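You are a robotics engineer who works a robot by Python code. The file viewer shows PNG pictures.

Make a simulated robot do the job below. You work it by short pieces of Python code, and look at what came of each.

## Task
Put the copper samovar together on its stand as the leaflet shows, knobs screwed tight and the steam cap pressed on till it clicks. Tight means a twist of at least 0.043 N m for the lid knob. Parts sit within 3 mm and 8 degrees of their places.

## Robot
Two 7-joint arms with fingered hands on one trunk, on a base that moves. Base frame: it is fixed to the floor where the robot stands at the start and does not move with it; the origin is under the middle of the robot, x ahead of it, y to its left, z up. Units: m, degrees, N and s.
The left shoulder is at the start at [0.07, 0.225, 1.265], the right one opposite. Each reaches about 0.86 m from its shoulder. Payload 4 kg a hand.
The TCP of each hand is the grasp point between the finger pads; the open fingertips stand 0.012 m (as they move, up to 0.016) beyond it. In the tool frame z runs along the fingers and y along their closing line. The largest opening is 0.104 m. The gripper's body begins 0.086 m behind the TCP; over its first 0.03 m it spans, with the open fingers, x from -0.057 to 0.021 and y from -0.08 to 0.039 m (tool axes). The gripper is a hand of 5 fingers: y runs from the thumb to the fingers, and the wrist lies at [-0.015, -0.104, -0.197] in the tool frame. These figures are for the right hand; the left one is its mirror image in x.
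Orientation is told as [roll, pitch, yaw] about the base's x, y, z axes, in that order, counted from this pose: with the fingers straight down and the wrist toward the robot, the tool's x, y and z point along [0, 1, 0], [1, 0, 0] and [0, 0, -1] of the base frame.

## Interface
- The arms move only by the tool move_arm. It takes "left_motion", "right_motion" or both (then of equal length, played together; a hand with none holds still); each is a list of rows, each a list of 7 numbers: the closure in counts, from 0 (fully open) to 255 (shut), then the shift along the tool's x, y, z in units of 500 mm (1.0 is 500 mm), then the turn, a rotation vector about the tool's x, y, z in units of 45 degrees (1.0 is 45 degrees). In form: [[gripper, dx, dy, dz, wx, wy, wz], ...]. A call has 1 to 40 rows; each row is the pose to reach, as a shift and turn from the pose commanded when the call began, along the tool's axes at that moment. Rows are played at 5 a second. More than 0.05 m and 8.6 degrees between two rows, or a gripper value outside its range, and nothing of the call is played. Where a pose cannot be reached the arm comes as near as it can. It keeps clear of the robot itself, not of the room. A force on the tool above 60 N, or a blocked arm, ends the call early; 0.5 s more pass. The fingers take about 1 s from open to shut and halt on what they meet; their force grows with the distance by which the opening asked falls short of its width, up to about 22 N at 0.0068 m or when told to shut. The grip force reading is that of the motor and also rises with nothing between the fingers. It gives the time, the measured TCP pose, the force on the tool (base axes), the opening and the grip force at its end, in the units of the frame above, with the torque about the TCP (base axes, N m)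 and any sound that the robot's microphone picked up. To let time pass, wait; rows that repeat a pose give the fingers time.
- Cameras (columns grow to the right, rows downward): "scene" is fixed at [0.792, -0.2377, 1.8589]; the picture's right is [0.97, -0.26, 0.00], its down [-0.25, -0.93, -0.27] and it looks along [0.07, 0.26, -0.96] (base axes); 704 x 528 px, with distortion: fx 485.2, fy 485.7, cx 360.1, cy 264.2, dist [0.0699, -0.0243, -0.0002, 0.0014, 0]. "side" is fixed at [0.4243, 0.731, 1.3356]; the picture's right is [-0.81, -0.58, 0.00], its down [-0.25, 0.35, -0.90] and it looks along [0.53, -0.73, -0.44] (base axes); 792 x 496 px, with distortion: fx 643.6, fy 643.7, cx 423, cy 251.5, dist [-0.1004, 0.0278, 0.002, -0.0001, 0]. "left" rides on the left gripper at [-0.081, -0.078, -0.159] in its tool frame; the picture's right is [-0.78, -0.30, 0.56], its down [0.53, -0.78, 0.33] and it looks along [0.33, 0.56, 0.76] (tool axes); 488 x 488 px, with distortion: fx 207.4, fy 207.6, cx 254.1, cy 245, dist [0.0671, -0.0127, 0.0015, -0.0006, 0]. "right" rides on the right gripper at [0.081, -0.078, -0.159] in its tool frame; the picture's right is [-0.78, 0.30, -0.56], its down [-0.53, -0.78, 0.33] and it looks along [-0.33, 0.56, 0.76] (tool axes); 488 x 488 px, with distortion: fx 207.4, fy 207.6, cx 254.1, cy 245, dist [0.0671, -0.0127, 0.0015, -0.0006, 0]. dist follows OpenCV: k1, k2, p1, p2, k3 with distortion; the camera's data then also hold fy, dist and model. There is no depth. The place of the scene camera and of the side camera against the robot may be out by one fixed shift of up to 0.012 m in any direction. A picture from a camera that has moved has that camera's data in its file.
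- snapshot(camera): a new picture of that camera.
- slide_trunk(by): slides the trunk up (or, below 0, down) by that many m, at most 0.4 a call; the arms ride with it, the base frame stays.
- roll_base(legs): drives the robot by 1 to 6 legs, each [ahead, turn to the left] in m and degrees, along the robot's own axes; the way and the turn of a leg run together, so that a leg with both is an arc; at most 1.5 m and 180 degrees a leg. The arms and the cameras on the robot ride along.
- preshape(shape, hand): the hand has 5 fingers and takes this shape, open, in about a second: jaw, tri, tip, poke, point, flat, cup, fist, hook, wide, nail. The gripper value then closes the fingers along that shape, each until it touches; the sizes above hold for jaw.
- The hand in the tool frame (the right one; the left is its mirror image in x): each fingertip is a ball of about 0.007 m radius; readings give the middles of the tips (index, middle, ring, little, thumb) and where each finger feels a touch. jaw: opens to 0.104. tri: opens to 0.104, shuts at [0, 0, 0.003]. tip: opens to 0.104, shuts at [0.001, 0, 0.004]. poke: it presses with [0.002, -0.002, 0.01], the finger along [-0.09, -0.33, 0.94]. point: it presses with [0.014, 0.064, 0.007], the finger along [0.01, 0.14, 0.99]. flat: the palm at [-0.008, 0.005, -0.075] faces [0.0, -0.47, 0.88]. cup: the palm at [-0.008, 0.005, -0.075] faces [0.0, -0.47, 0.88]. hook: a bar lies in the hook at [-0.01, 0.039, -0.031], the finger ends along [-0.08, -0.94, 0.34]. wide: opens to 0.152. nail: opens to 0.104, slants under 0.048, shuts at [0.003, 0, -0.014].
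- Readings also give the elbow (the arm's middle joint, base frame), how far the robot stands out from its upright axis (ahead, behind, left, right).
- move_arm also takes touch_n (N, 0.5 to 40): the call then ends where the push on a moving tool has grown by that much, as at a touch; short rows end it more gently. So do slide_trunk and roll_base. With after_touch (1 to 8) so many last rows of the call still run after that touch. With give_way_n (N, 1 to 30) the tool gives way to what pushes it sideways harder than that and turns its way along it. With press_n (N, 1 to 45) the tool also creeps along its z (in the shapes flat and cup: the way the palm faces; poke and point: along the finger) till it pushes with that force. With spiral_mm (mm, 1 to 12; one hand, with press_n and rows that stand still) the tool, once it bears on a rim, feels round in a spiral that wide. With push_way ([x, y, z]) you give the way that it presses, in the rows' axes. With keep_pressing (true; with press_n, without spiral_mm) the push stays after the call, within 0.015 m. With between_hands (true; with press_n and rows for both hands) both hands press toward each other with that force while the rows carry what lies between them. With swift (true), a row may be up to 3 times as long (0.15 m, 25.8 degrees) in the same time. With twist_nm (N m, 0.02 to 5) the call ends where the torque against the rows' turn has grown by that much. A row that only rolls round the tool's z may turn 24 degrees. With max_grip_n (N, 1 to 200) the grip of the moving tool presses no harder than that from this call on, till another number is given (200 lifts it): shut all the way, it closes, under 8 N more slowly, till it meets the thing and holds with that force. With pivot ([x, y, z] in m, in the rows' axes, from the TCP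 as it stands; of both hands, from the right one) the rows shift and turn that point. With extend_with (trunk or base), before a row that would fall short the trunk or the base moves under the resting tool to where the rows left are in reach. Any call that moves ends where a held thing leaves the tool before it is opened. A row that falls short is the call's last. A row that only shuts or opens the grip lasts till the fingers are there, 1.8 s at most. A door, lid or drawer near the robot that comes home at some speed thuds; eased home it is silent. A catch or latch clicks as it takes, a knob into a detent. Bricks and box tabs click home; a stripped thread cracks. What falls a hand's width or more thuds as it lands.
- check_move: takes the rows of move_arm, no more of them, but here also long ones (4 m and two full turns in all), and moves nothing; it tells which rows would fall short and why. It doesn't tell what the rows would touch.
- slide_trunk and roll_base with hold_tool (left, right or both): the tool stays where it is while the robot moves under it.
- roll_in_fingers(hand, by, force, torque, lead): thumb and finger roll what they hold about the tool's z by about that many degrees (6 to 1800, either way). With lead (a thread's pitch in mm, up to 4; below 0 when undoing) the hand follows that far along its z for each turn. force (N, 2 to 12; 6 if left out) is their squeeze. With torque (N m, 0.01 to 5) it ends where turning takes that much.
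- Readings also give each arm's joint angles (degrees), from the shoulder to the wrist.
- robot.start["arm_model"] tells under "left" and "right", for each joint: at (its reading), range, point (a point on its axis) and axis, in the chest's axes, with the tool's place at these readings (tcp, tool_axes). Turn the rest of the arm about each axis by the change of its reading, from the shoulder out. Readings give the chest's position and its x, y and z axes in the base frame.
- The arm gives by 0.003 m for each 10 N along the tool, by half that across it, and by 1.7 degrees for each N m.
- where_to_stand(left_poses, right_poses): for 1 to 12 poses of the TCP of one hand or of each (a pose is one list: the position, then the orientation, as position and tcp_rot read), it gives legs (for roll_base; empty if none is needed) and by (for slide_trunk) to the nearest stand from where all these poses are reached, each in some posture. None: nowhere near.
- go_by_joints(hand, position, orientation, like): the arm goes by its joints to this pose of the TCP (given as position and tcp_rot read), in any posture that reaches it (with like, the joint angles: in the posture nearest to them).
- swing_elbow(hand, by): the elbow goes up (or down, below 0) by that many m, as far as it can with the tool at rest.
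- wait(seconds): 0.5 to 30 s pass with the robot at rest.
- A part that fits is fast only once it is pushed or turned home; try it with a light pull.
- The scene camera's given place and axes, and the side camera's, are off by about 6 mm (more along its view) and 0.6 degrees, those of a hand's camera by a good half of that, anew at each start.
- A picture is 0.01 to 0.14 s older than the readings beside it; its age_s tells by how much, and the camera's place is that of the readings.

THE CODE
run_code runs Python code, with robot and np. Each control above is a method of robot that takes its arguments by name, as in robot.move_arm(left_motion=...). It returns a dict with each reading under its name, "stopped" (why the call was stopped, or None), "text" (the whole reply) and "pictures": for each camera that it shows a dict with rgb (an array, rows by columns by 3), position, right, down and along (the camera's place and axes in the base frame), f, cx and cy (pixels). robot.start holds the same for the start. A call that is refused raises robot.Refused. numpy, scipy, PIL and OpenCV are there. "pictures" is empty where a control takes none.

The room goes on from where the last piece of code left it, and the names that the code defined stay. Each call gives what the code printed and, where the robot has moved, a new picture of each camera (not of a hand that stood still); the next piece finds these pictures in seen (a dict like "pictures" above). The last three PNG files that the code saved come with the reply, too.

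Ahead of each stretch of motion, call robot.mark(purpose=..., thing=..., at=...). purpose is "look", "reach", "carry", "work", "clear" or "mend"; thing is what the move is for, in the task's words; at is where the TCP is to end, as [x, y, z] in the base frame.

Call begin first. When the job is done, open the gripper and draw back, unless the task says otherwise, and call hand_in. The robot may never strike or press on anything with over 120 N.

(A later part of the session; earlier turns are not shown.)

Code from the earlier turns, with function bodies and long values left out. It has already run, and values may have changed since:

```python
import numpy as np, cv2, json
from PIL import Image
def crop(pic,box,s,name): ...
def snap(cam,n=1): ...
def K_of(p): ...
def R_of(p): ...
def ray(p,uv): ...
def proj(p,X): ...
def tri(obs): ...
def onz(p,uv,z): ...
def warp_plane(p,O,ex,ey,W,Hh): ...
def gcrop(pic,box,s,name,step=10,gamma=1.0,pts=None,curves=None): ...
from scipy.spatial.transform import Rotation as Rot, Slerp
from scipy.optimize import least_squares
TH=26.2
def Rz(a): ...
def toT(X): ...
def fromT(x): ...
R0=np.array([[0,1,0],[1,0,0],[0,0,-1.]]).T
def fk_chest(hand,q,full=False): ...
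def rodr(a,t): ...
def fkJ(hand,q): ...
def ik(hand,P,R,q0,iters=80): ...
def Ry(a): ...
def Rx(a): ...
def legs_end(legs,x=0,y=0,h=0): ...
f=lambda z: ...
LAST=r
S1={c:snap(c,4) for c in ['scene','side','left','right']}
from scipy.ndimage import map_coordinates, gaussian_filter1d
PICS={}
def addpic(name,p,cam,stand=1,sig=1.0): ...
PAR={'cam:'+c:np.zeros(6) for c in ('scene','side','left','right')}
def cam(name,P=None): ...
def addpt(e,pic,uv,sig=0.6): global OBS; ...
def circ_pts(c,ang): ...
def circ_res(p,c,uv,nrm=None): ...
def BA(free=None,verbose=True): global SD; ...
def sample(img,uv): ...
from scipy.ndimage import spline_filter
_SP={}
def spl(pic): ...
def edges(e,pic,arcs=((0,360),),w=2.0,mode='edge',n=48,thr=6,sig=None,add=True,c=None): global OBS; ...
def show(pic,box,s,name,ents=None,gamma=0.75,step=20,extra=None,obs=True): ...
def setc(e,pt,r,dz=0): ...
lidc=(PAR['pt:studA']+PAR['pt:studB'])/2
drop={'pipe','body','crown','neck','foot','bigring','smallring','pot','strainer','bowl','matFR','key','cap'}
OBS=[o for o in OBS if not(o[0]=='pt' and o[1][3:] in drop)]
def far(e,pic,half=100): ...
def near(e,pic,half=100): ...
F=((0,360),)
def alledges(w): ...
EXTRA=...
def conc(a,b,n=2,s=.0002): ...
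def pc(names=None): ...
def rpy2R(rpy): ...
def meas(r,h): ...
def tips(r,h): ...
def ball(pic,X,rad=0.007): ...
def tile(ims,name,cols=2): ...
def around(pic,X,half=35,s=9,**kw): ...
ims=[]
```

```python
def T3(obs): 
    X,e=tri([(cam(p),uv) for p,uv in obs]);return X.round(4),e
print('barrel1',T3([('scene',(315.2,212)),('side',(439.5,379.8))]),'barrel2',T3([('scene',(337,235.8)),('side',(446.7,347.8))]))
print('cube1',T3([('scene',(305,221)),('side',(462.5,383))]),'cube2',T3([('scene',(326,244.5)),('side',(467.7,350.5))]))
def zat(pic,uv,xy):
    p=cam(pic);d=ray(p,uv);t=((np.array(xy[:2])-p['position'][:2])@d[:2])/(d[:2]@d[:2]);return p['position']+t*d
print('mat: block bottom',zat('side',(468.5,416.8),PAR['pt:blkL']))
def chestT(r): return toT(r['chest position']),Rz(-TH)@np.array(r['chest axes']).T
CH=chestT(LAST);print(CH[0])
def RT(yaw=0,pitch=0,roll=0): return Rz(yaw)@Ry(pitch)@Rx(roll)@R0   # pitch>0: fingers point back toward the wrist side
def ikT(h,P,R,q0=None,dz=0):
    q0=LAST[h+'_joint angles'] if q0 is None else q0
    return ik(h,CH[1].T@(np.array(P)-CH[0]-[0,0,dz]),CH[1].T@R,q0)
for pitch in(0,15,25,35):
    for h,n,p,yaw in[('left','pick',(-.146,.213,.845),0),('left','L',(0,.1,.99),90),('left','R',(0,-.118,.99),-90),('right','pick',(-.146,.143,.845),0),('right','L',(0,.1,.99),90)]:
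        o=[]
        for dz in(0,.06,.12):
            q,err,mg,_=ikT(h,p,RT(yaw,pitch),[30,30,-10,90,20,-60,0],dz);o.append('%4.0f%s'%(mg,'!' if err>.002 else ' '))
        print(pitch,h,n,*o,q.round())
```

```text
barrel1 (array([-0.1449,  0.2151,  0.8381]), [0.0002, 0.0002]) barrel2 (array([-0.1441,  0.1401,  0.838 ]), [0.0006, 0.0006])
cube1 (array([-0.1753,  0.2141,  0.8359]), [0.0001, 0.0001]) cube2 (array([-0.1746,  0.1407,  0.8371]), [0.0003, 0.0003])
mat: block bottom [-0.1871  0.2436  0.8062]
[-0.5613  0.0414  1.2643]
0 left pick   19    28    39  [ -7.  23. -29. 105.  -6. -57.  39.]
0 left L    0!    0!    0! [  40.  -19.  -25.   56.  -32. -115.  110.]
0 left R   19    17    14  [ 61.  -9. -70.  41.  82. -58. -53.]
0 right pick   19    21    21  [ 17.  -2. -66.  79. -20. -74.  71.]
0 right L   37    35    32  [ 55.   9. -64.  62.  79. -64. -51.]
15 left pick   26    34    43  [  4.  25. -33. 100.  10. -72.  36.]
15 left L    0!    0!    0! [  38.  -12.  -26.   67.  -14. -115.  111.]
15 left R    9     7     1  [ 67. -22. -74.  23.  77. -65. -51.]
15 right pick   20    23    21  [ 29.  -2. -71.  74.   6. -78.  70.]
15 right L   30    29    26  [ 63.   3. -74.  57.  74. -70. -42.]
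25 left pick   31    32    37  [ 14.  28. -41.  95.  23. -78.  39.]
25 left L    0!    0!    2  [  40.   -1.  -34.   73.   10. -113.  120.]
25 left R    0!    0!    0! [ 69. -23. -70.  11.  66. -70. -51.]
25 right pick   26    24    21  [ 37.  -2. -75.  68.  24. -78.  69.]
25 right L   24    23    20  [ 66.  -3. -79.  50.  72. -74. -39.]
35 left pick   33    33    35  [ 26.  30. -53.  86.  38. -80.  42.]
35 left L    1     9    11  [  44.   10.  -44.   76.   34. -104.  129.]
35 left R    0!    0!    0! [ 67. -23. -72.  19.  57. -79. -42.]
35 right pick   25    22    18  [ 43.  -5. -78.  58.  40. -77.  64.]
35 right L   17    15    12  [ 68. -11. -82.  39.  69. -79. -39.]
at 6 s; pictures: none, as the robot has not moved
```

```python
CMD={h:meas(LAST,h) for h in('left','right')};GRIP={'left':0,'right':0};HIST=[robot.start,LAST]
def G(op,full=0.104): return float(np.clip(255*(1-op/full),0,255))
def path(h,wps,v=0.2,blend=0.03,acc=0.45,n=None,wmax=38.):
    P,R=CMD[h];g=GRIP[h];Ps=[P];Rs=[R];gs=[g]
    for w in wps:
        P1=Ps[-1] if w[0] is None else np.array(w[0],float);R1=Rs[-1] if len(w)<2 or w[1] is None else w[1];g1=gs[-1] if len(w)<3 or w[2] is None else w[2]
        Ps.append(P1);Rs.append(R1);gs.append(g1)
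    L=[max(np.linalg.norm(Ps[i+1]-Ps[i]),np.degrees(Rot.from_matrix(Rs[i].T@Rs[i+1]).magnitude())*v/wmax,1e-4) for i in range(len(wps))]
    s=np.r_[0,np.cumsum(L)];tot=s[-1]
    rv=np.array([Rot.from_matrix(R.T@x).as_rotvec() for x in Rs]);Y=np.c_[np.array(Ps),rv,gs]
    def at(x):
        b=min(blend,x,tot-x);xs=x+np.linspace(-b,b,21)
        return np.array([np.interp(xs,s,Y[:,j]).mean() for j in range(7)])
    vp=min(v,np.sqrt(tot*acc));ta=vp/acc;T=tot/vp+ta
    N=max(int(np.ceil(T*5)),1) if n is None else n
    out=[]
    for k in range(1,N+1):
        t=T*k/N;x=.5*acc*t*t if t<ta else(tot-.5*acc*(T-t)**2 if t>T-ta else .5*vp*ta+vp*(t-ta))
        y=at(min(max(x,0),tot));out.append((y[:3],R@Rot.from_rotvec(y[3:6]).as_matrix(),y[6]))
    return out
def rows(h,ps):
    P,R=CMD[h]
    return [[float(np.clip(round(g),0,255))]+[float(x) for x in R.T@(p-P)/0.5]+[float(x) for x in np.degrees(Rot.from_matrix(R.T@r).as_rotvec())/45] for p,r,g in ps]
def ypr(R): return Rot.from_matrix(R@R0.T).as_euler('ZYX',degrees=True)
def report(r,hands):
    print('t',r['t'],'stopped:',r['stopped'])
    known=('t:','left_','right_','trunk travel','robot x','stands out','chest ')
    for l in r['text'].split('\n'):
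        if not l.startswith(known) or 'touch' in l or 'mean' in l: print('  ',l)
    for h in hands:
        P,R=meas(r,h);print(h,'P',(P*1e3).round(1),'ypr',ypr(R).round(1),'F',(Rz(-TH)@r[h+'_force']).round(1),'M',(Rz(-TH)@r[h+'_torque']).round(2),'open',r[h+'_opening'],'grip',r[h+'_gripper_force'],r[h+'_shape'],'q',r[h+'_joint angles'])
def after(r,tg,alpha=0.4,quiet=False):
    global LAST,CH
    LAST=r;HIST.append(r);CH=chestT(r)
    for h,(p,R,g) in tg.items():
        Pm,Rm=meas(r,h);a=1. if r['stopped'] or np.linalg.norm(Pm-p)>0.004 else alpha
        if not quiet: print(h,'miss mm',((Pm-p)*1e3).round(1),'deg',np.degrees(Rot.from_matrix(Rm@R.T).as_rotvec()).round(2))
        CMD[h]=(p+a*(Pm-p),Rot.from_rotvec(a*Rot.from_matrix(Rm@R.T).as_rotvec()).as_matrix()@R);GRIP[h]=g
    if not quiet: report(r,list(tg))
def play(ps,alpha=0.4,check=False,**kw):
    a={h+'_motion':rows(h,p) for h,p in ps.items()}
    if check: print(robot.check_move(**a)['text']);return
    r=robot.move_arm(**a,**kw);after(r,{h:p[-1] for h,p in ps.items()},alpha);return r
def go(right=None,left=None,v=0.2,blend=0.03,hold=0,check=False,alpha=0.4,acc=0.45,**kw):
    W={h:w for h,w in(('right',right),('left',left)) if w}
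    n=max(len(path(h,w,v,blend,acc)) for h,w in W.items())
    ps={h:path(h,w,v,blend,acc,n=n) for h,w in W.items()}
    for h in ps: ps[h]+= [ps[h][-1]]*hold
    return play(ps,alpha,check,**kw)
def mark(purpose,thing,at): robot.mark(purpose=purpose,thing=thing,at=[float(x) for x in fromT(at)])
def shape(h,s):
    r=robot.preshape(shape=s,hand=h);GRIP[h]=0;after(r,{},quiet=True);print(h,s,r[h+'_opening'],r[h+'_fingertips']);return r
NP=[0]
def shot(c,n=3,name=None):
    NP[0]+=1;name=name or c[0:2]+str(NP[0]);addpic(name,snap(c,n),c,sig=2.0);PICS[name]['read']=LAST
    if c in('left','right'): PAR['pic:'+name]=np.zeros(6)
    return name
PICS['r1']['read']=PICS['l1']['read']=LAST;PICS['r0']['read']=PICS['l0']['read']=robot.start
for n in('r0','l0','r1','l1'):PICS[n]['sig']=2.0
for P,yaw in[((-0.20,0.30,0.97),-30),((-0.21,0.33,0.96),-30),((-0.19,0.30,0.95),-20)]:
    R=RT(yaw);q,err,mg,pts=ikT('left',P,R)
    X=[np.array(P)+R@x for x in[(0,.07,0),(0,.07,-.06),(-.081,-.078,-.159),(0.015,-.104,-.197)]]+[CH[0]+CH[1]@pts[3]]
    print(mg,err,q.round(),proj(cam('side'),X).round().tolist())
print(proj(cam('side'),[(0,0,.81),(0,0,1.15),(-.13,0,.9),(.07,0,.95)]).round())
go(right=[((-.142,-.30,.93),RT(0),G(.08)),((-.1424,-.322,.89),)],left=[((-0.20,0.30,0.97),RT(-30))],check=True)
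```

```text
3.063091482639777 2.7959342497841647e-16 [-16.  72.  -1. 141.  53. -58.  20.] [[430.0, 311.0], [431.0, 264.0], [599.0, 191.0], [583.0, 185.0], [1025.0, 364.0]]
4.85911599402894 2.971106566307188e-16 [-26.  56.  16. 139.  58. -67.   2.] [[435.0, 334.0], [436.0, 286.0], [611.0, 212.0], [597.0, 209.0], [1026.0, 423.0]]
3.627356723415488 3.0871405724774644e-16 [ -9.  70. -13. 140.  41. -60.  35.] [[416.0, 330.0], [416.0, 284.0], [578.0, 202.0], [580.0, 200.0], [991.0, 375.0]]
[[370. 306.]
 [364.  99.]
 [450. 263.]
 [324. 225.]]
every row is in reach
left fingertips at the last pose, as now bent (base frame): [[0.772, 0.211, 0.967], [0.774, 0.228, 0.966], [0.776, 0.245, 0.97], [0.774, 0.26, 0.989], [0.656, 0.224, 0.969]]
right fingertips at the last pose, as now bent (base frame): [[1.091, -0.281, 0.887], [1.1, -0.296, 0.886], [1.107, -0.311, 0.89], [1.112, -0.326, 0.909], [0.989, -0.338, 0.889]]
at 6 s; pictures: scene, side
```

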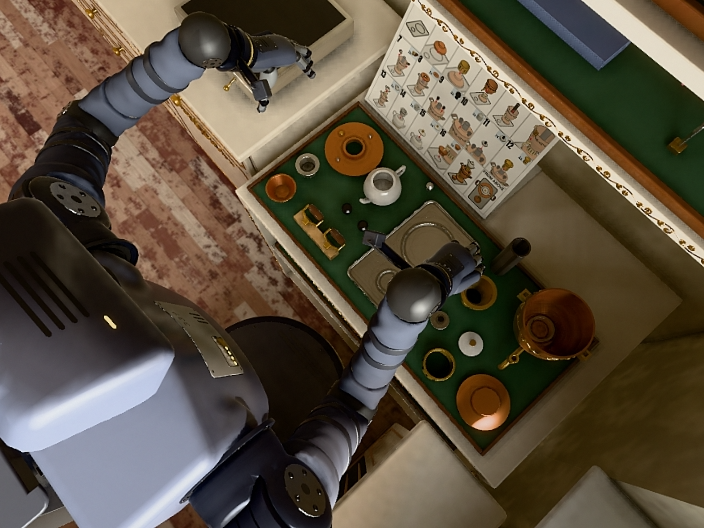

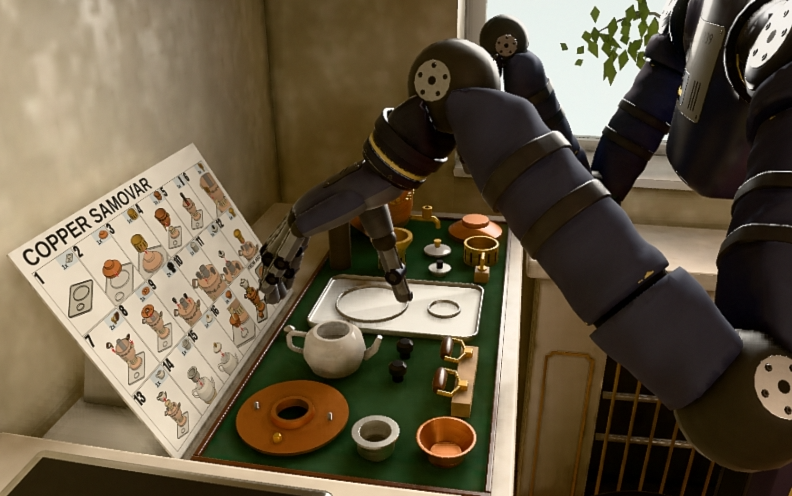

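```python
mark('reach','samovar foot',(-.1424,-.322,.885))
shape('right','tri')
r=go(right=[((-.142,-.315,.94),RT(0),G(.08)),((-.1424,-.322,.885),)],left=[((-0.18,0.25,0.91),RT(-10))])
print(r['right_fingertips'])
```

```text
right tri 0.1022 [[0.0077, 0.0582, 0.0026], [-0.009, 0.0589, 0.0035], [-0.0266, -0.0081, -0.0507], [-0.0372, -0.0082, -0.0572], [0.0, -0.0598, 0.0013]]
right miss mm [-0.5 -0.6  2. ] deg [-0.   0.1  0.2]
left miss mm [-0.8 -0.4  0.8] deg [-0.13 -0.18  0.1 ]
t 9.7 stopped: None
   left joints allow a turn about the tool's z of: [250.0, -80.0]
   right joints allow a turn about the tool's z of: [100.0, -210.0]
right P [-142.9 -322.6  887. ] ypr [0.2 0.1 0. ] F [-0.3 -0.4  0.2] M [ 0.03  0.03 -0.02] open 0.0822 grip 0.0 tri q [-12.5, 22.9, 19.4, 123.1, 29.9, -78.3, -2.2]
left P [-180.8  249.6  910.8] ypr [-9.9 -0.2 -0.1] F [ 0.4 -0.3  0.9] M [ 0.   -0.01  0.  ] open 0.1038 grip 0.1 jaw q [-5.2, 42.5, -19.9, 138.3, 19.0, -78.7, 33.5]
[[0.0073, 0.0465, 0.0044], [-0.0093, 0.0473, 0.0042], [-0.0255, -0.0066, -0.0548], [-0.0351, -0.0085, -0.0618], [-0.001, -0.0486, 0.003]]
at 10 s; pictures: scene, right, left, side
```

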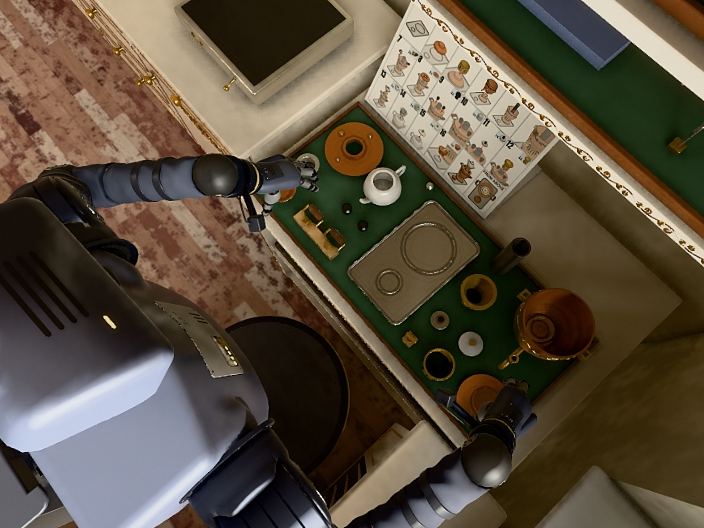

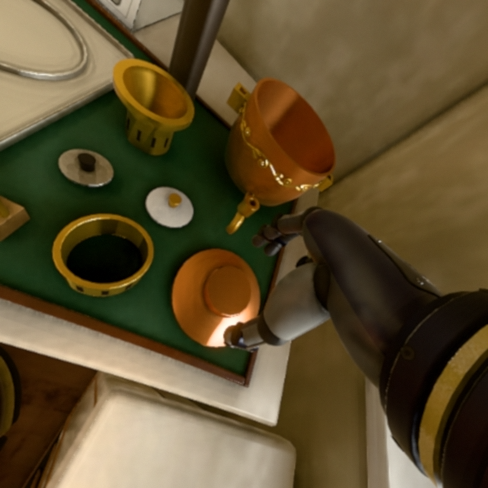

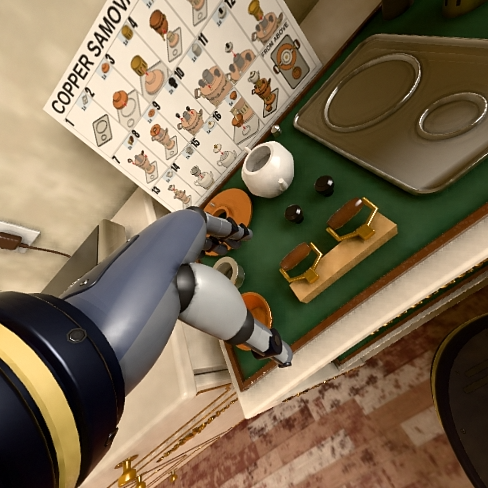

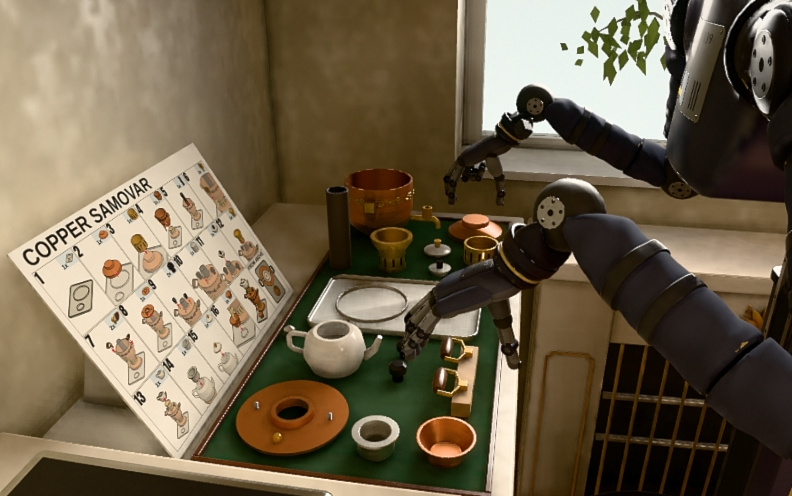

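```python
a=shot('right',name='r2');b=shot('left',name='l2')
def camtool(n):
    p=PICS[n];r=p['read'];h=p['cam'];R=rpy2R(r[h+'_tcp_rot']);return R.T@(p['position']-r[h+'_position']),R.T@R_of(p).T
for n in('r0','r1','r2','l0','l1','l2'):
    t,R=camtool(n);print(n,(t*1e3).round(1),np.degrees(Rot.from_matrix(R).as_rotvec()).round(2))
show('r2',(40,40,345,365),4.5,'a.png',obs=False);show('l2',(200,20,488,330),4.5,'b.png',obs=False);
```

```text
r0 [  81.7  -76.1 -159.3] [-38.65  38.69 143.69]
r1 [  80.4  -76.8 -158.9] [-38.68  38.37 143.62]
r2 [  79.7  -78.1 -156.9] [-38.61  38.5  143.59]
l0 [ -83.   -79.8 -157.5] [ -38.52  -38.58 -143.66]
l1 [ -83.4  -79.6 -159.2] [ -38.69  -38.49 -143.66]
l2 [ -81.3  -79.3 -158. ] [ -38.68  -38.46 -143.68]
at 10 s; pictures: a.png, b.png
```

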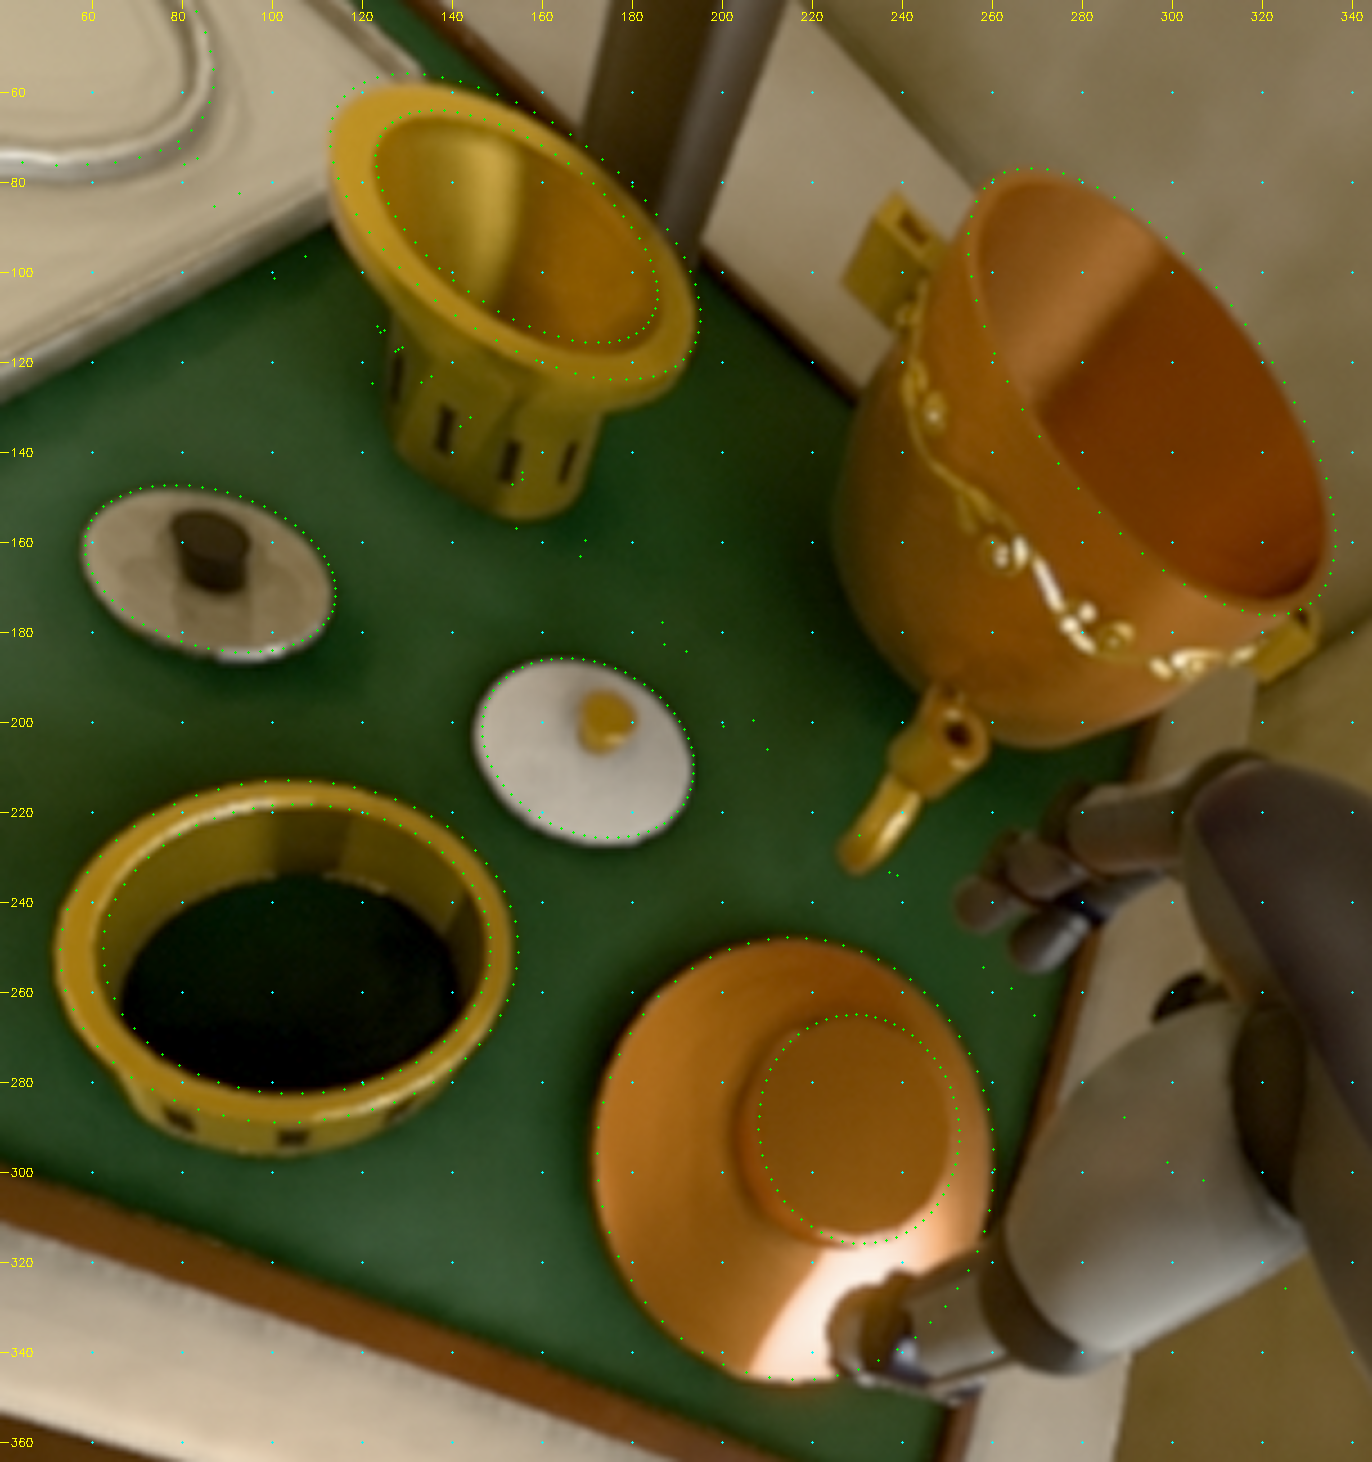

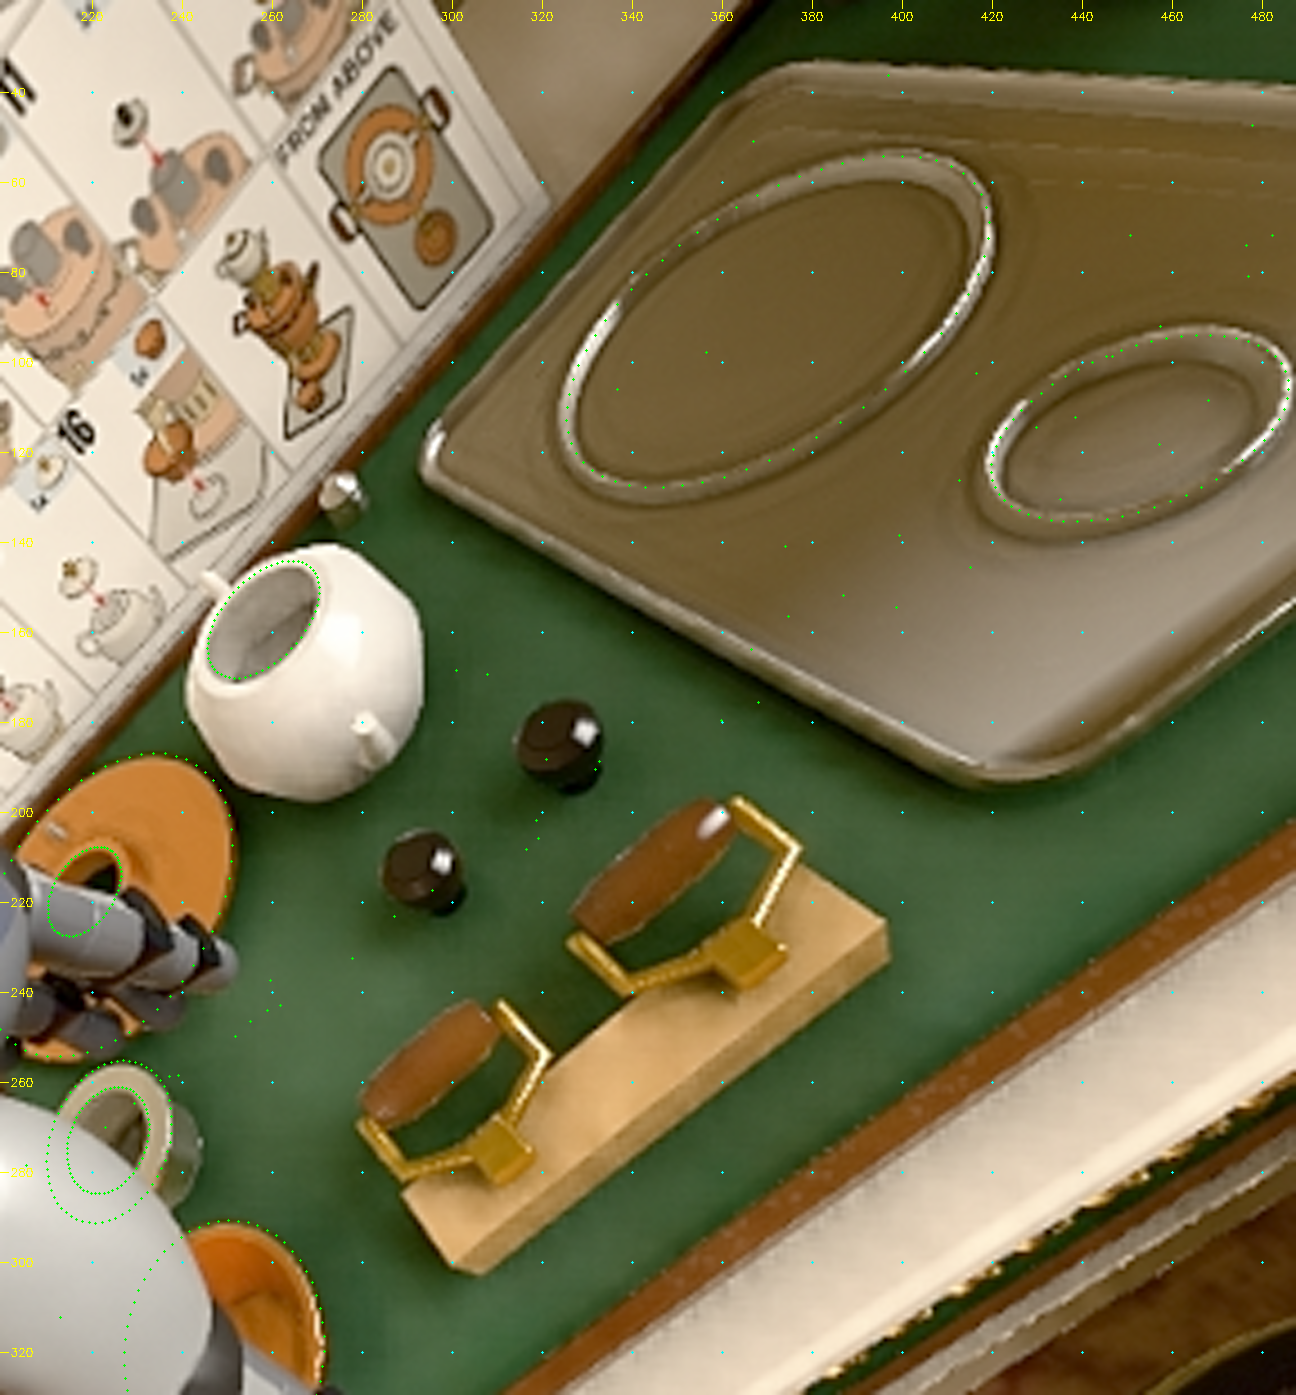

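```python
GT={'right':np.array([.081,-.078,-.159]),'left':np.array([-.081,-.078,-.159])}
GR={'right':Rot.from_rotvec(np.radians([-38.66,38.51,143.65])).as_matrix(),'left':Rot.from_rotvec(np.radians([-38.66,-38.51,-143.65])).as_matrix()}
def fuse(n,cmd=None):
    p=PICS[n];r=p['read'];h=p['cam']
    if 'raw' not in p: p['raw']=(p['position'].copy(),R_of(p).copy())
    R1=rpy2R(r[h+'_tcp_rot']);R2=p['raw'][1].T@GR[h].T
    R=Rot.from_matrix([R1,R2]).mean().as_matrix()
    P=(np.array(r[h+'_position'])+p['raw'][0]-R@GT[h])/2
    p['position']=P+R@GT[h];p['right'],p['down'],p['along']=(R@GR[h]).T;p['sig']=1.7
for n in('r0','r1','r2','l0','l1','l2'):fuse(n)
def shot(c,n=3,name=None):
    NP[0]+=1;name=name or c[0:2]+str(NP[0]);addpic(name,snap(c,n),c);PICS[name]['read']=LAST
    if c in('left','right'): PAR['pic:'+name]=np.zeros(6);fuse(name)
    return name
def camT(h,P=None):
    d=(PAR if P is None else P)['cam:'+h];R=GR[h].T;q={k:v for k,v in PICS['r1' if h=='right' else 'l1'].items() if k in('f','fy','cx','cy','dist')}
    q['position']=GT[h]+d[:3]@R;q['right'],q['down'],q['along']=Rot.from_rotvec(d[3:]).as_matrix()@R
    return q
def toolpose(n):
    c=cam(n);t=camT(PICS[n]['cam']);R=R_of(c).T@R_of(t);return c['position']-R@t['position'],R
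def tipobs(h,X,uv,s=0.8): EXTRA.append((['cam:'+h],lambda P,C:(proj(camT(h,P),np.array(X))-np.array(uv))/s))
for i,uv in zip((0,1,2,4),[(262.9,234.3),(273.9,242.3),(287.3,248.2),(226.5,351.5)]): tipobs('right',robot.start['right_fingertips'][i],uv,1.5 if i==4 else .8)
for i,uv in zip((0,1,2,4),[(246.1,234.1),(234.8,242.4),(221.4,248.9),(283,353)]): tipobs('left',robot.start['left_fingertips'][i],uv,1.5 if i==4 else .8)
for k,uv in dict(tap=(252.2,202.5),tlidk=(174.2,199),dampk=(86.2,159),lug=(242,90.5)).items(): addpt(k,'r2',uv)
for k,uv in dict(knob1=(292,211.5),knob2=(322.3,182.3),blkL=(300.5,297),blkR=(396.3,224.3),spout=(280.5,180.5)).items(): addpt(k,'l2',uv)
def e2(w):
    for e in('neckO','neckI','crownO','tlidO','dampO'): edges(e,'r2',w=w)
    edges('footO','r2',((-60,150),),w=w);edges('bodyO','r2',far('bodyO','r2',110),w=w)
    edges('potI','l2',w=w);edges('lidO','l2',((-130,0),),w=w)
    for e in('ringB','ringS'): edges(e,'l2',mode='bright',w=w,thr=3,sig=1.5)
BA(verbose=False);e2(2.0);BA(verbose=False);e2(1.3);alledges(1.2);BA();pc()
print(toolpose('r2')[0],meas(LAST,'right')[0],toolpose('l2')[0],meas(LAST,'left')[0])
show('r2',(40,40,345,365),4.5,'a.png');
```

```text
cam:scene [ 3.7  0.4 -6.7] [ 0.27 -0.09  0.71] sd [3.8 2.9 1.6] [0.15 0.2  0.1 ]
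cam:side [-3.7 -7.6 -9.8] [-0.32 -0.3   0.29] sd [2. 2. 2.] [0.1 0.1 0.1]
cam:left [0.1 0.2 1. ] [-0.07  0.02 -0.18] sd [0.7 0.7 1.1] [0.16 0.15 0.11]
cam:right [-0.5 -0.  -2.5] [0.14 0.22 0.14] sd [0.6 0.6 1.1] [0.11 0.12 0.1 ]
  large pt:blkR scene 1.12
  large pt:knob1 l2 1.01
  large pt:blkL l2 1.77
  large c:ringB l2 0.65
  large c:ringS l2 0.83
  large c:potI r0 0.41
pt:studA [ 79.1 288.8 825.6] [1.4 1.  1.5]
pt:studB [-18.9 291.7 825.6] [1.2 0.9 1.5]
pt:vent [ 32.  339.6 821.3] [1.4 1.1 1.7]
pt:knob1 [-82.7 182.5 832.4] [1.1 0.8 1.5]
pt:knob2 [-82.8 128.2 832.4] [1.  0.7 1.4]
pt:tlidk [ -78.9 -222.5  834.1] [1.  0.9 1.6]
pt:dampk [ -94.6 -143.   830.1] [0.9 0.7 1.5]
pt:tap [ -47.1 -294.6  873.2] [1.3 1.2 1.6]
pt:spout [-55.1 165.8 861.9] [1.  0.7 1.4]
pt:blkL [-188.5  245.4  827.3] [1.  0.8 1.5]
pt:blkR [-186.9  115.6  827.3] [0.9 0.9 1.5]
pt:lug [  50.1 -216.3  908.5] [1.5 1.  1.5]
c:lidO [ 30.2 290.4 816.3  70.3] [1.2 0.8 1.4 0.2]
c:lidI [ 30.3 290.4 824.3  20.5] [1.2 0.8 1.4 0.1]
c:strO [-84.6 322.3 834.3  28.3] [1.  0.8 1.4 0.1]
c:strI [-84.6 322.3 834.3  18.6] [1.  0.8 1.4 0.1]
c:bowlO [-167.7  316.4  833.6   35.1] [1.  0.8 1.4 0.1]
c:potI [ 11.1 166.6 865.6  22.7] [1.1 0.6 1.3 0.1]
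c:crownO [  -3.9 -151.9  870.5   38.1] [1.  0.7 1.3 0.1]
c:neckO [-163.7 -208.7  843.3   32.7] [0.9 0.8 1.3 0.1]
c:neckI [-163.8 -208.6  843.3   28. ] [0.9 0.8 1.3 0.1]
c:footT [-142.6 -322.8  843.8   26.9] [1.  1.1 1.4 0.2]
c:footO [-142.5 -322.8  819.5   55.1] [1.  1.  1.5 0.2]
c:bodyO [  51.8 -293.2  925.4   68.2] [1.3 1.  1.3 0.3]
c:pipeO [  90.9 -140.6  955.1   20.1] [1.2 0.8 1.2 0.3]
c:dampO [ -94.6 -143.   817.8   20.4] [0.9 0.7 1.4 0.1]
c:tlidO [ -78.9 -222.6  816.2   26.2] [1.  0.8 1.4 0.1]
c:ringB [  0.   -7.2 811.1  58.4] [1.  0.6 1.4 0.2]
c:ringS [-120.7   -8.6  811.2   25.5] [0.9 0.6 1.4 0.1]
[-0.143  -0.3234  0.8861] [-0.1429 -0.3226  0.887 ] [-0.1815  0.2493  0.9104] [-0.1808  0.2496  0.9108]
at 10 s; pictures: a.png
```

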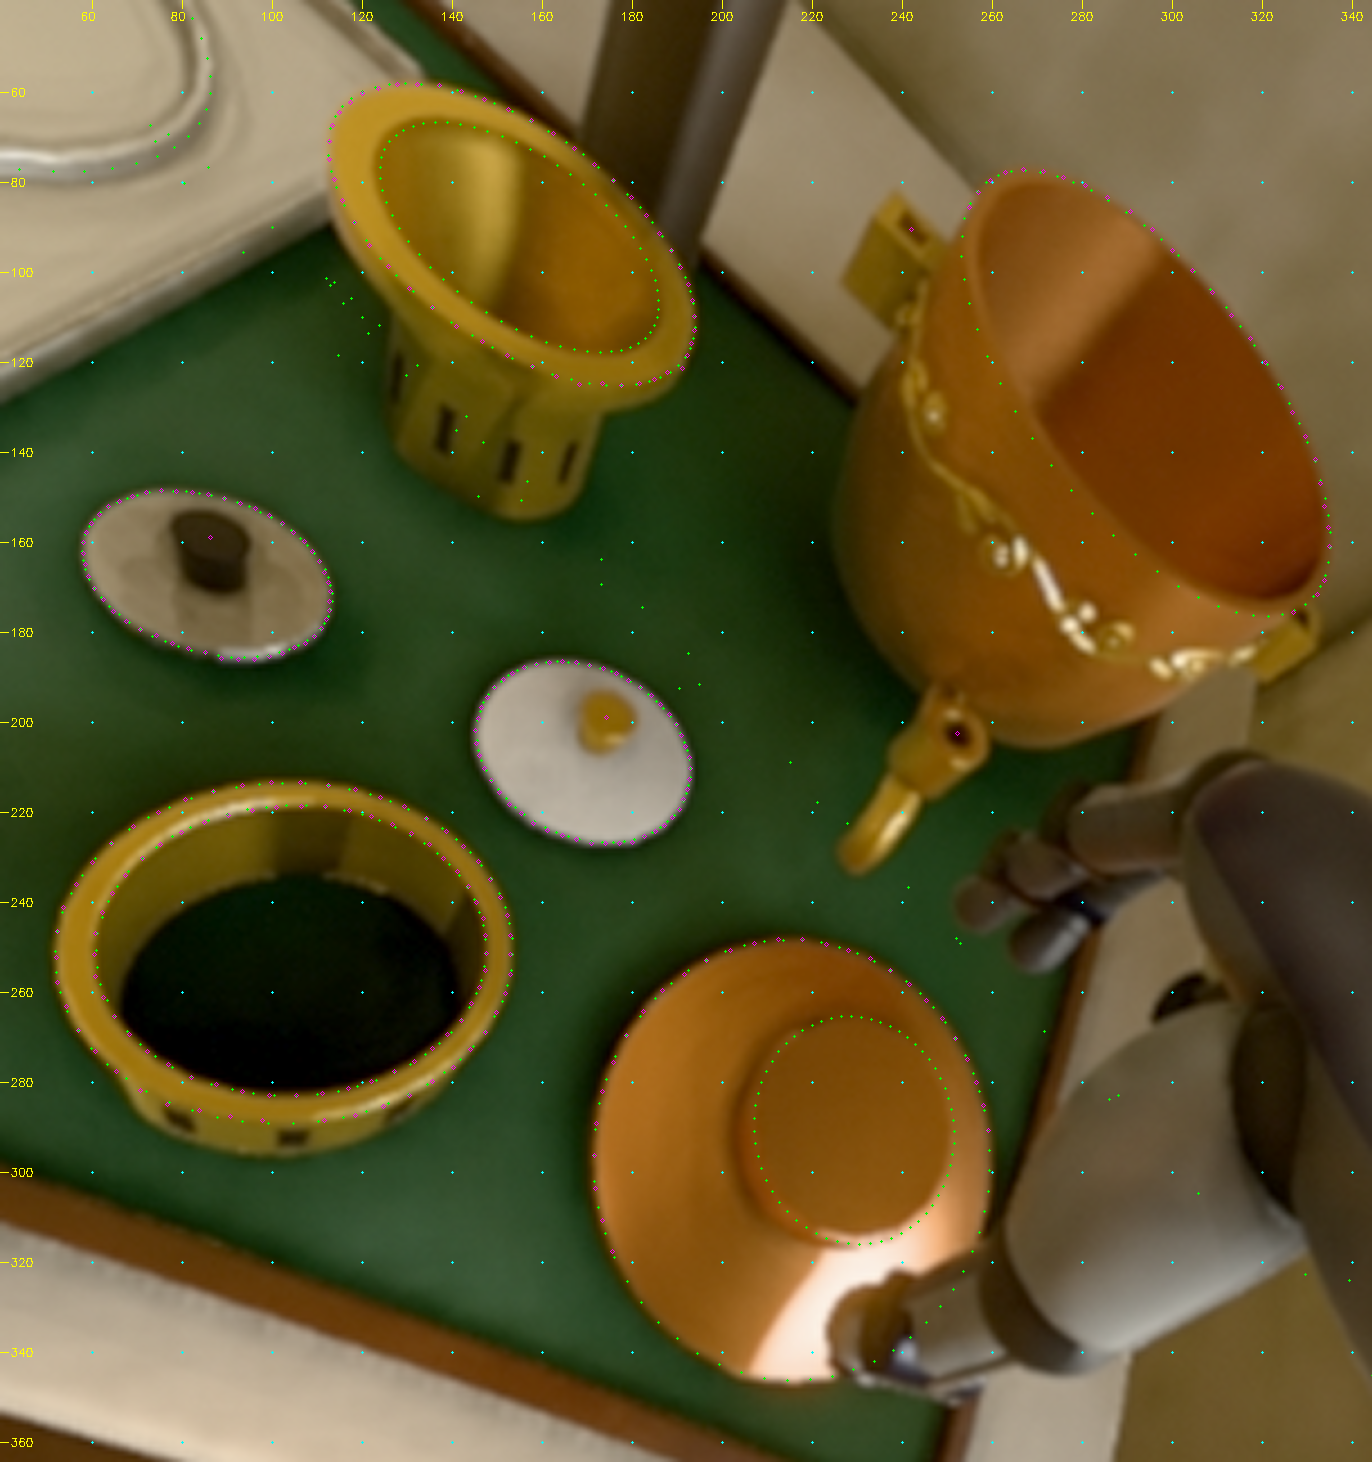

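```python
CMD['right']=toolpose('r2');CMD['left']=toolpose('l2')
def close(h,g=255,hold=1,**kw):
    P,R=CMD[h];r=robot.move_arm(**{h+'_motion':[[g,0,0,0,0,0,0]]*hold},**kw);after(r,{h:(P,R,g)},0.0);print(r[h+'_fingertips']);return r
p=(-.1425,-.3218,.8445)
mark('reach','samovar foot',p)
go(right=[(p,RT(0),G(.068))],v=0.1,alpha=0.2)
r=close('right')
```

```text
right miss mm [ 1.5 -0.3 -0.6] deg [ 0.   0.1 -0.4]
t 10.8 stopped: None
   right joints allow a turn about the tool's z of: [70.0, -210.0]
right P [-141.  -322.1  843.9] ypr [-0.4  0.1 -0. ] F [0.  0.  1.1] M [-0.05  0.01  0.  ] open 0.0673 grip 0.0 tri q [-13.9, 19.9, 17.8, 118.0, 27.1, -71.6, -4.7]
right miss mm [1.4 0.1 0. ] deg [-0.   -0.02 -0.32]
t 12.1 stopped: None
   left_mean force: [-0.01, 0.22, 0.02]
   right_mean force: [0.26, 0.25, 0.34]
   right_touch: [[0.0073, 0.0233, 0.0041], [-0.0099, 0.0319, 0.0121], -, -, [-0.0012, -0.0299, 0.003]]
   right joints allow a turn about the tool's z of: [70.0, -210.0]
right P [-140.8 -321.8  844.4] ypr [-0.4  0.   0. ] F [0.5 0.6 1.8] M [-0.01 -0.09 -0.03] open 0.0506 grip 21.7 tri q [-13.9, 19.8, 17.8, 118.0, 27.1, -71.6, -4.7]
[[0.0086, 0.0288, 0.0037], [-0.0093, 0.0331, 0.0042], [-0.0254, -0.0067, -0.0564], [-0.0363, -0.0082, -0.0625], [-0.0002, -0.036, 0.0031]]
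at 12 s; pictures: scene, right, side
```

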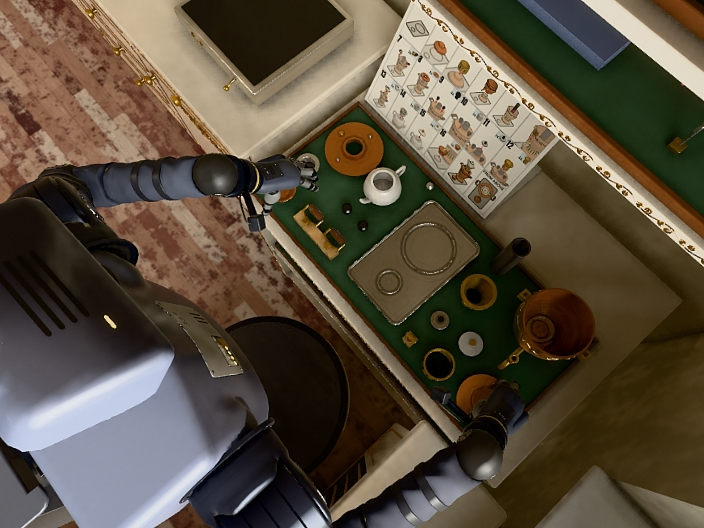

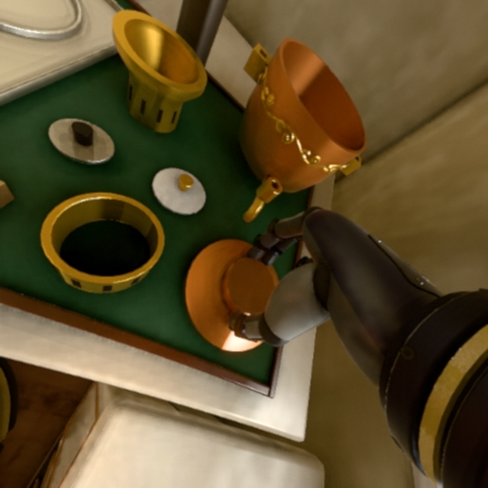

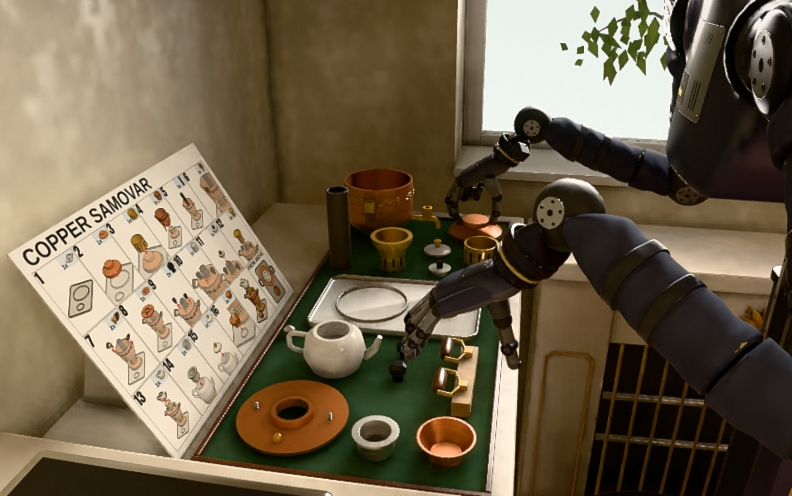

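```python
p=(0.0,-.0062,.866)
mark('carry','samovar foot',(0,-.0062,.8475))
r=go(right=[((-.1425,-.3218,.935),),((-.01,-.02,.935),),((0,-.0062,.90),),(p,)],v=0.2,blend=0.035,hold=1)
print(r['right_fingertips'])
```

```text
right miss mm [ 1.3  0.9 -1.6] deg [ 0.    0.08 -0.32]
t 15.8 stopped: None
   right_touch: [[0.0077, 0.0242, 0.004], [-0.008, 0.0246, 0.0037], -, -, [0.0007, -0.0288, 0.0033]]
   right joints allow a turn about the tool's z of: [70.0, -150.0]
right P [  1.3  -5.3 864.4] ypr [-0.4  0.1 -0. ] F [ 0.1  0.2 -3.4] M [-0.    0.01 -0.04] open 0.0433 grip 21.8 tri q [30.2, 12.3, -45.1, 94.2, 3.4, -81.1, 46.5]
[[0.0094, 0.0279, 0.0046], [-0.0087, 0.0287, 0.0027], [-0.0252, -0.0056, -0.0643], [-0.0371, -0.006, -0.0702], [0.001, -0.0337, 0.003]]
at 16 s; pictures: scene, right, side
```

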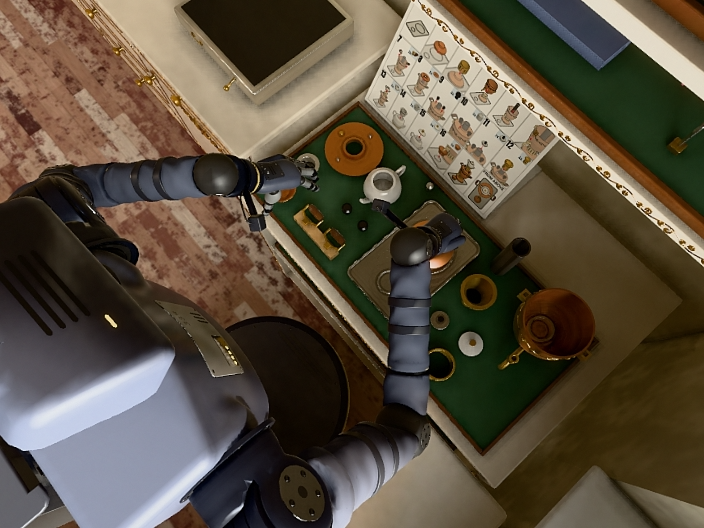

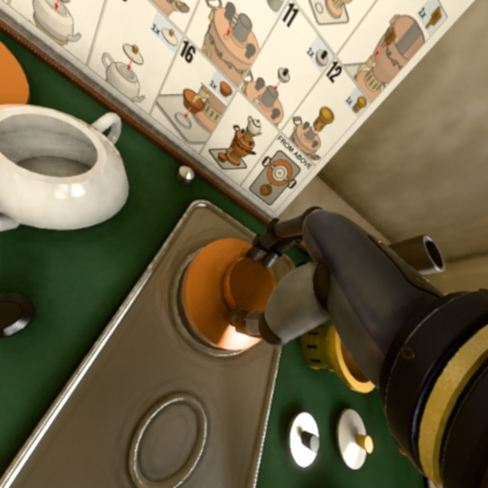

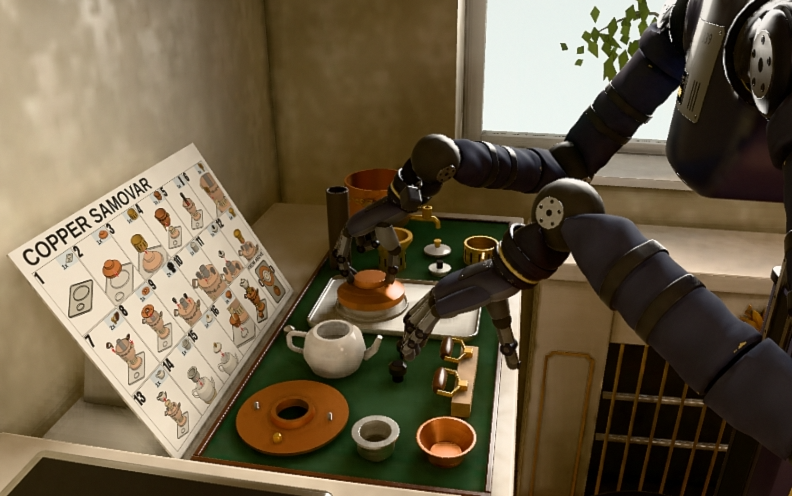

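```python
def basis(c):
    if len(c)<6: return np.eye(3)
    n=np.array([c[4],c[5],1.]);n/=np.linalg.norm(n);e1=np.array([1,0,0.])-n*n[0];e1/=np.linalg.norm(e1);return np.array([e1,np.cross(n,e1),n])
def circ_pts(c,ang):
    B=basis(c);return np.array(c[:3])+c[3]*(np.cos(ang)[:,None]*B[0]+np.sin(ang)[:,None]*B[1])
def circ_res(p,c,uv,nrm=None):
    d=ray(p,uv).reshape(-1,3) if nrm is None else nrm@R_of(p);B=basis(c)
    X=p['position']+d*(((np.array(c[:3])-p['position'])@B[2])/(d@B[2]))[:,None]-c[:3]
    a=np.arctan2(X@B[1],X@B[0])
    for it in range(2):
        q=proj(p,circ_pts(c,a));t=(proj(p,circ_pts(c,a+1e-3))-q)/1e-3;L=np.linalg.norm(t,axis=1)
        if it==0: a=a+np.clip(((uv-q)*t).sum(1)/L**2,-.3,.3)
    t/=L[:,None]
    return (uv-q)[:,0]*t[:,1]-(uv-q)[:,1]*t[:,0]
def bc(x,dz,r):
    n=np.array([x[3],x[4],1.]);n/=np.linalg.norm(n);return np.r_[x[:3]+dz*n,r,x[3],x[4]]
def fitbody(x0,specs,ws=(2.5,1.5,1.2),prior=(.01,.01,.01,.05,.05),pts=(),img=None):
    x=np.r_[x0,0,0][:5].astype(float);xi=x.copy();C={s[2]:cam(s[2]) for s in specs};C.update({q[1]:cam(q[1]) for q in pts})
    for w in ws:
        E=[edges(None,s[2],s[3] if len(s)>3 and s[3] else F,w=w,add=False,c=bc(x,s[0],s[1]),**(s[4] if len(s)>4 else {})) for s in specs]
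        def f(x):
            o=[circ_res(C[s[2]],bc(x,s[0],s[1]),e) for s,e in zip(specs,E) if len(e)>2]
            o+=[2*(proj(C[q[1]],bc(x,q[0],0)[:3])-q[2]) for q in pts]
            return np.concatenate(o+[0.5*(x-xi)/np.array(prior)])
        s_=least_squares(f,x,loss='soft_l1',f_scale=0.3,x_scale=[.001]*3+[.02]*2);x=s_.x
    sd=np.sqrt(np.diag(np.linalg.inv(s_.jac.T@s_.jac)))*0.6
    print('pos',(x[:3]*1e3).round(1),'tilt deg',np.degrees(x[3:]).round(1),'sd',(sd[:3]*1e3).round(1),np.degrees(sd[3:]).round(1),'res',[(s[2],len(e),round(float(np.median(np.abs(circ_res(C[s[2]],bc(x,s[0],s[1]),e)))),2)) for s,e in zip(specs,E) if len(e)>2])
    if img:
        ims=[]
        for pic in dict.fromkeys(s[2] for s in specs):
            cs=[bc(x,s[0],s[1]) for s in specs if s[2]==pic];q=np.concatenate([proj(C[pic],circ_pts(c,np.arange(0,6.3,.2))) for c in cs])
            m=(q.min(0)+q.max(0))/2;half=int(min(max((q.max(0)-q.min(0)).max()/2*1.35,25),200));sc=700/(2*half)
            box=(int(m[0])-half,int(m[1])-half,int(m[0])+half,int(m[1])+half)
            im=show(pic,box,sc,None,ents=[],extra=cs,step=20)
            for s,e in zip(specs,E):
                if s[2]==pic:
                    for u,v in e.reshape(-1,2): cv2.circle(im,(int(round((u-max(box[0],0)+.5)*sc-.5)),int(round((v-max(box[1],0)+.5)*sc-.5))),2,(255,0,255),1)
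            ims.append(im)
        tile(ims,img,2)
    return x
def farc(c,pic,half=100,off=0):
    p=cam(pic);a=np.degrees(np.arctan2(c[1]-p['position'][1],c[0]-p['position'][0]))+off;return ((a-half,a+half),)
shot('right',name='r3');shot('side',name='s3');shot('left',name='l3',n=2)
for w in(2.5,1.2):
    edges('potI','r3',w=w);edges('dampO','r3',w=w);edges('tlidO','r3',w=w);edges('ringS','r3',mode='bright',w=w,thr=3,sig=1.5);edges('pipeO','r3',far('pipeO','r3',95),w=w)
    edges('potI','l3',w=w);edges('lidO','l3',((-130,0),),w=w)
    BA(free=['pic:r3','pic:l3'],verbose=False)
print(toolpose('r3')[0],PAR['pic:r3'],PAR['pic:l3'])
x0=np.array([0,-.006,.8635])
x=fitbody(x0,[(-.0243,.0551,'r3',((30,200),)),(0,.0269,'r3',((40,160),)),(0,.0269,'s3',((40,140),(230,310))),(-.0243,.0551,'s3',((-30,20),(160,215))),(-.0243,.0551,'l3',((-60,20),(180,250)))],img='a.png')
show('r3',(130,190,340,488),4.5,'b.png',ents=['ringB','ringS','dampO']);
```

```text
[ 0.0005 -0.0047  0.8643] [-0.0009  0.0004 -0.0001 -0.002   0.0006 -0.0008] [ 0.0002 -0.0002 -0.     -0.0003 -0.0001 -0.0002]
pos [  0.5  -7.5 861.6] tilt deg [ 0.4 -4.4] sd [0.2 0.2 0.3] [0.4 0.3] res [('r3', 22, 0.22), ('r3', 16, 0.19), ('s3', 25, 0.13), ('s3', 15, 0.24), ('l3', 16, 0.13)]
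at 16 s; pictures: a.png, b.png
```

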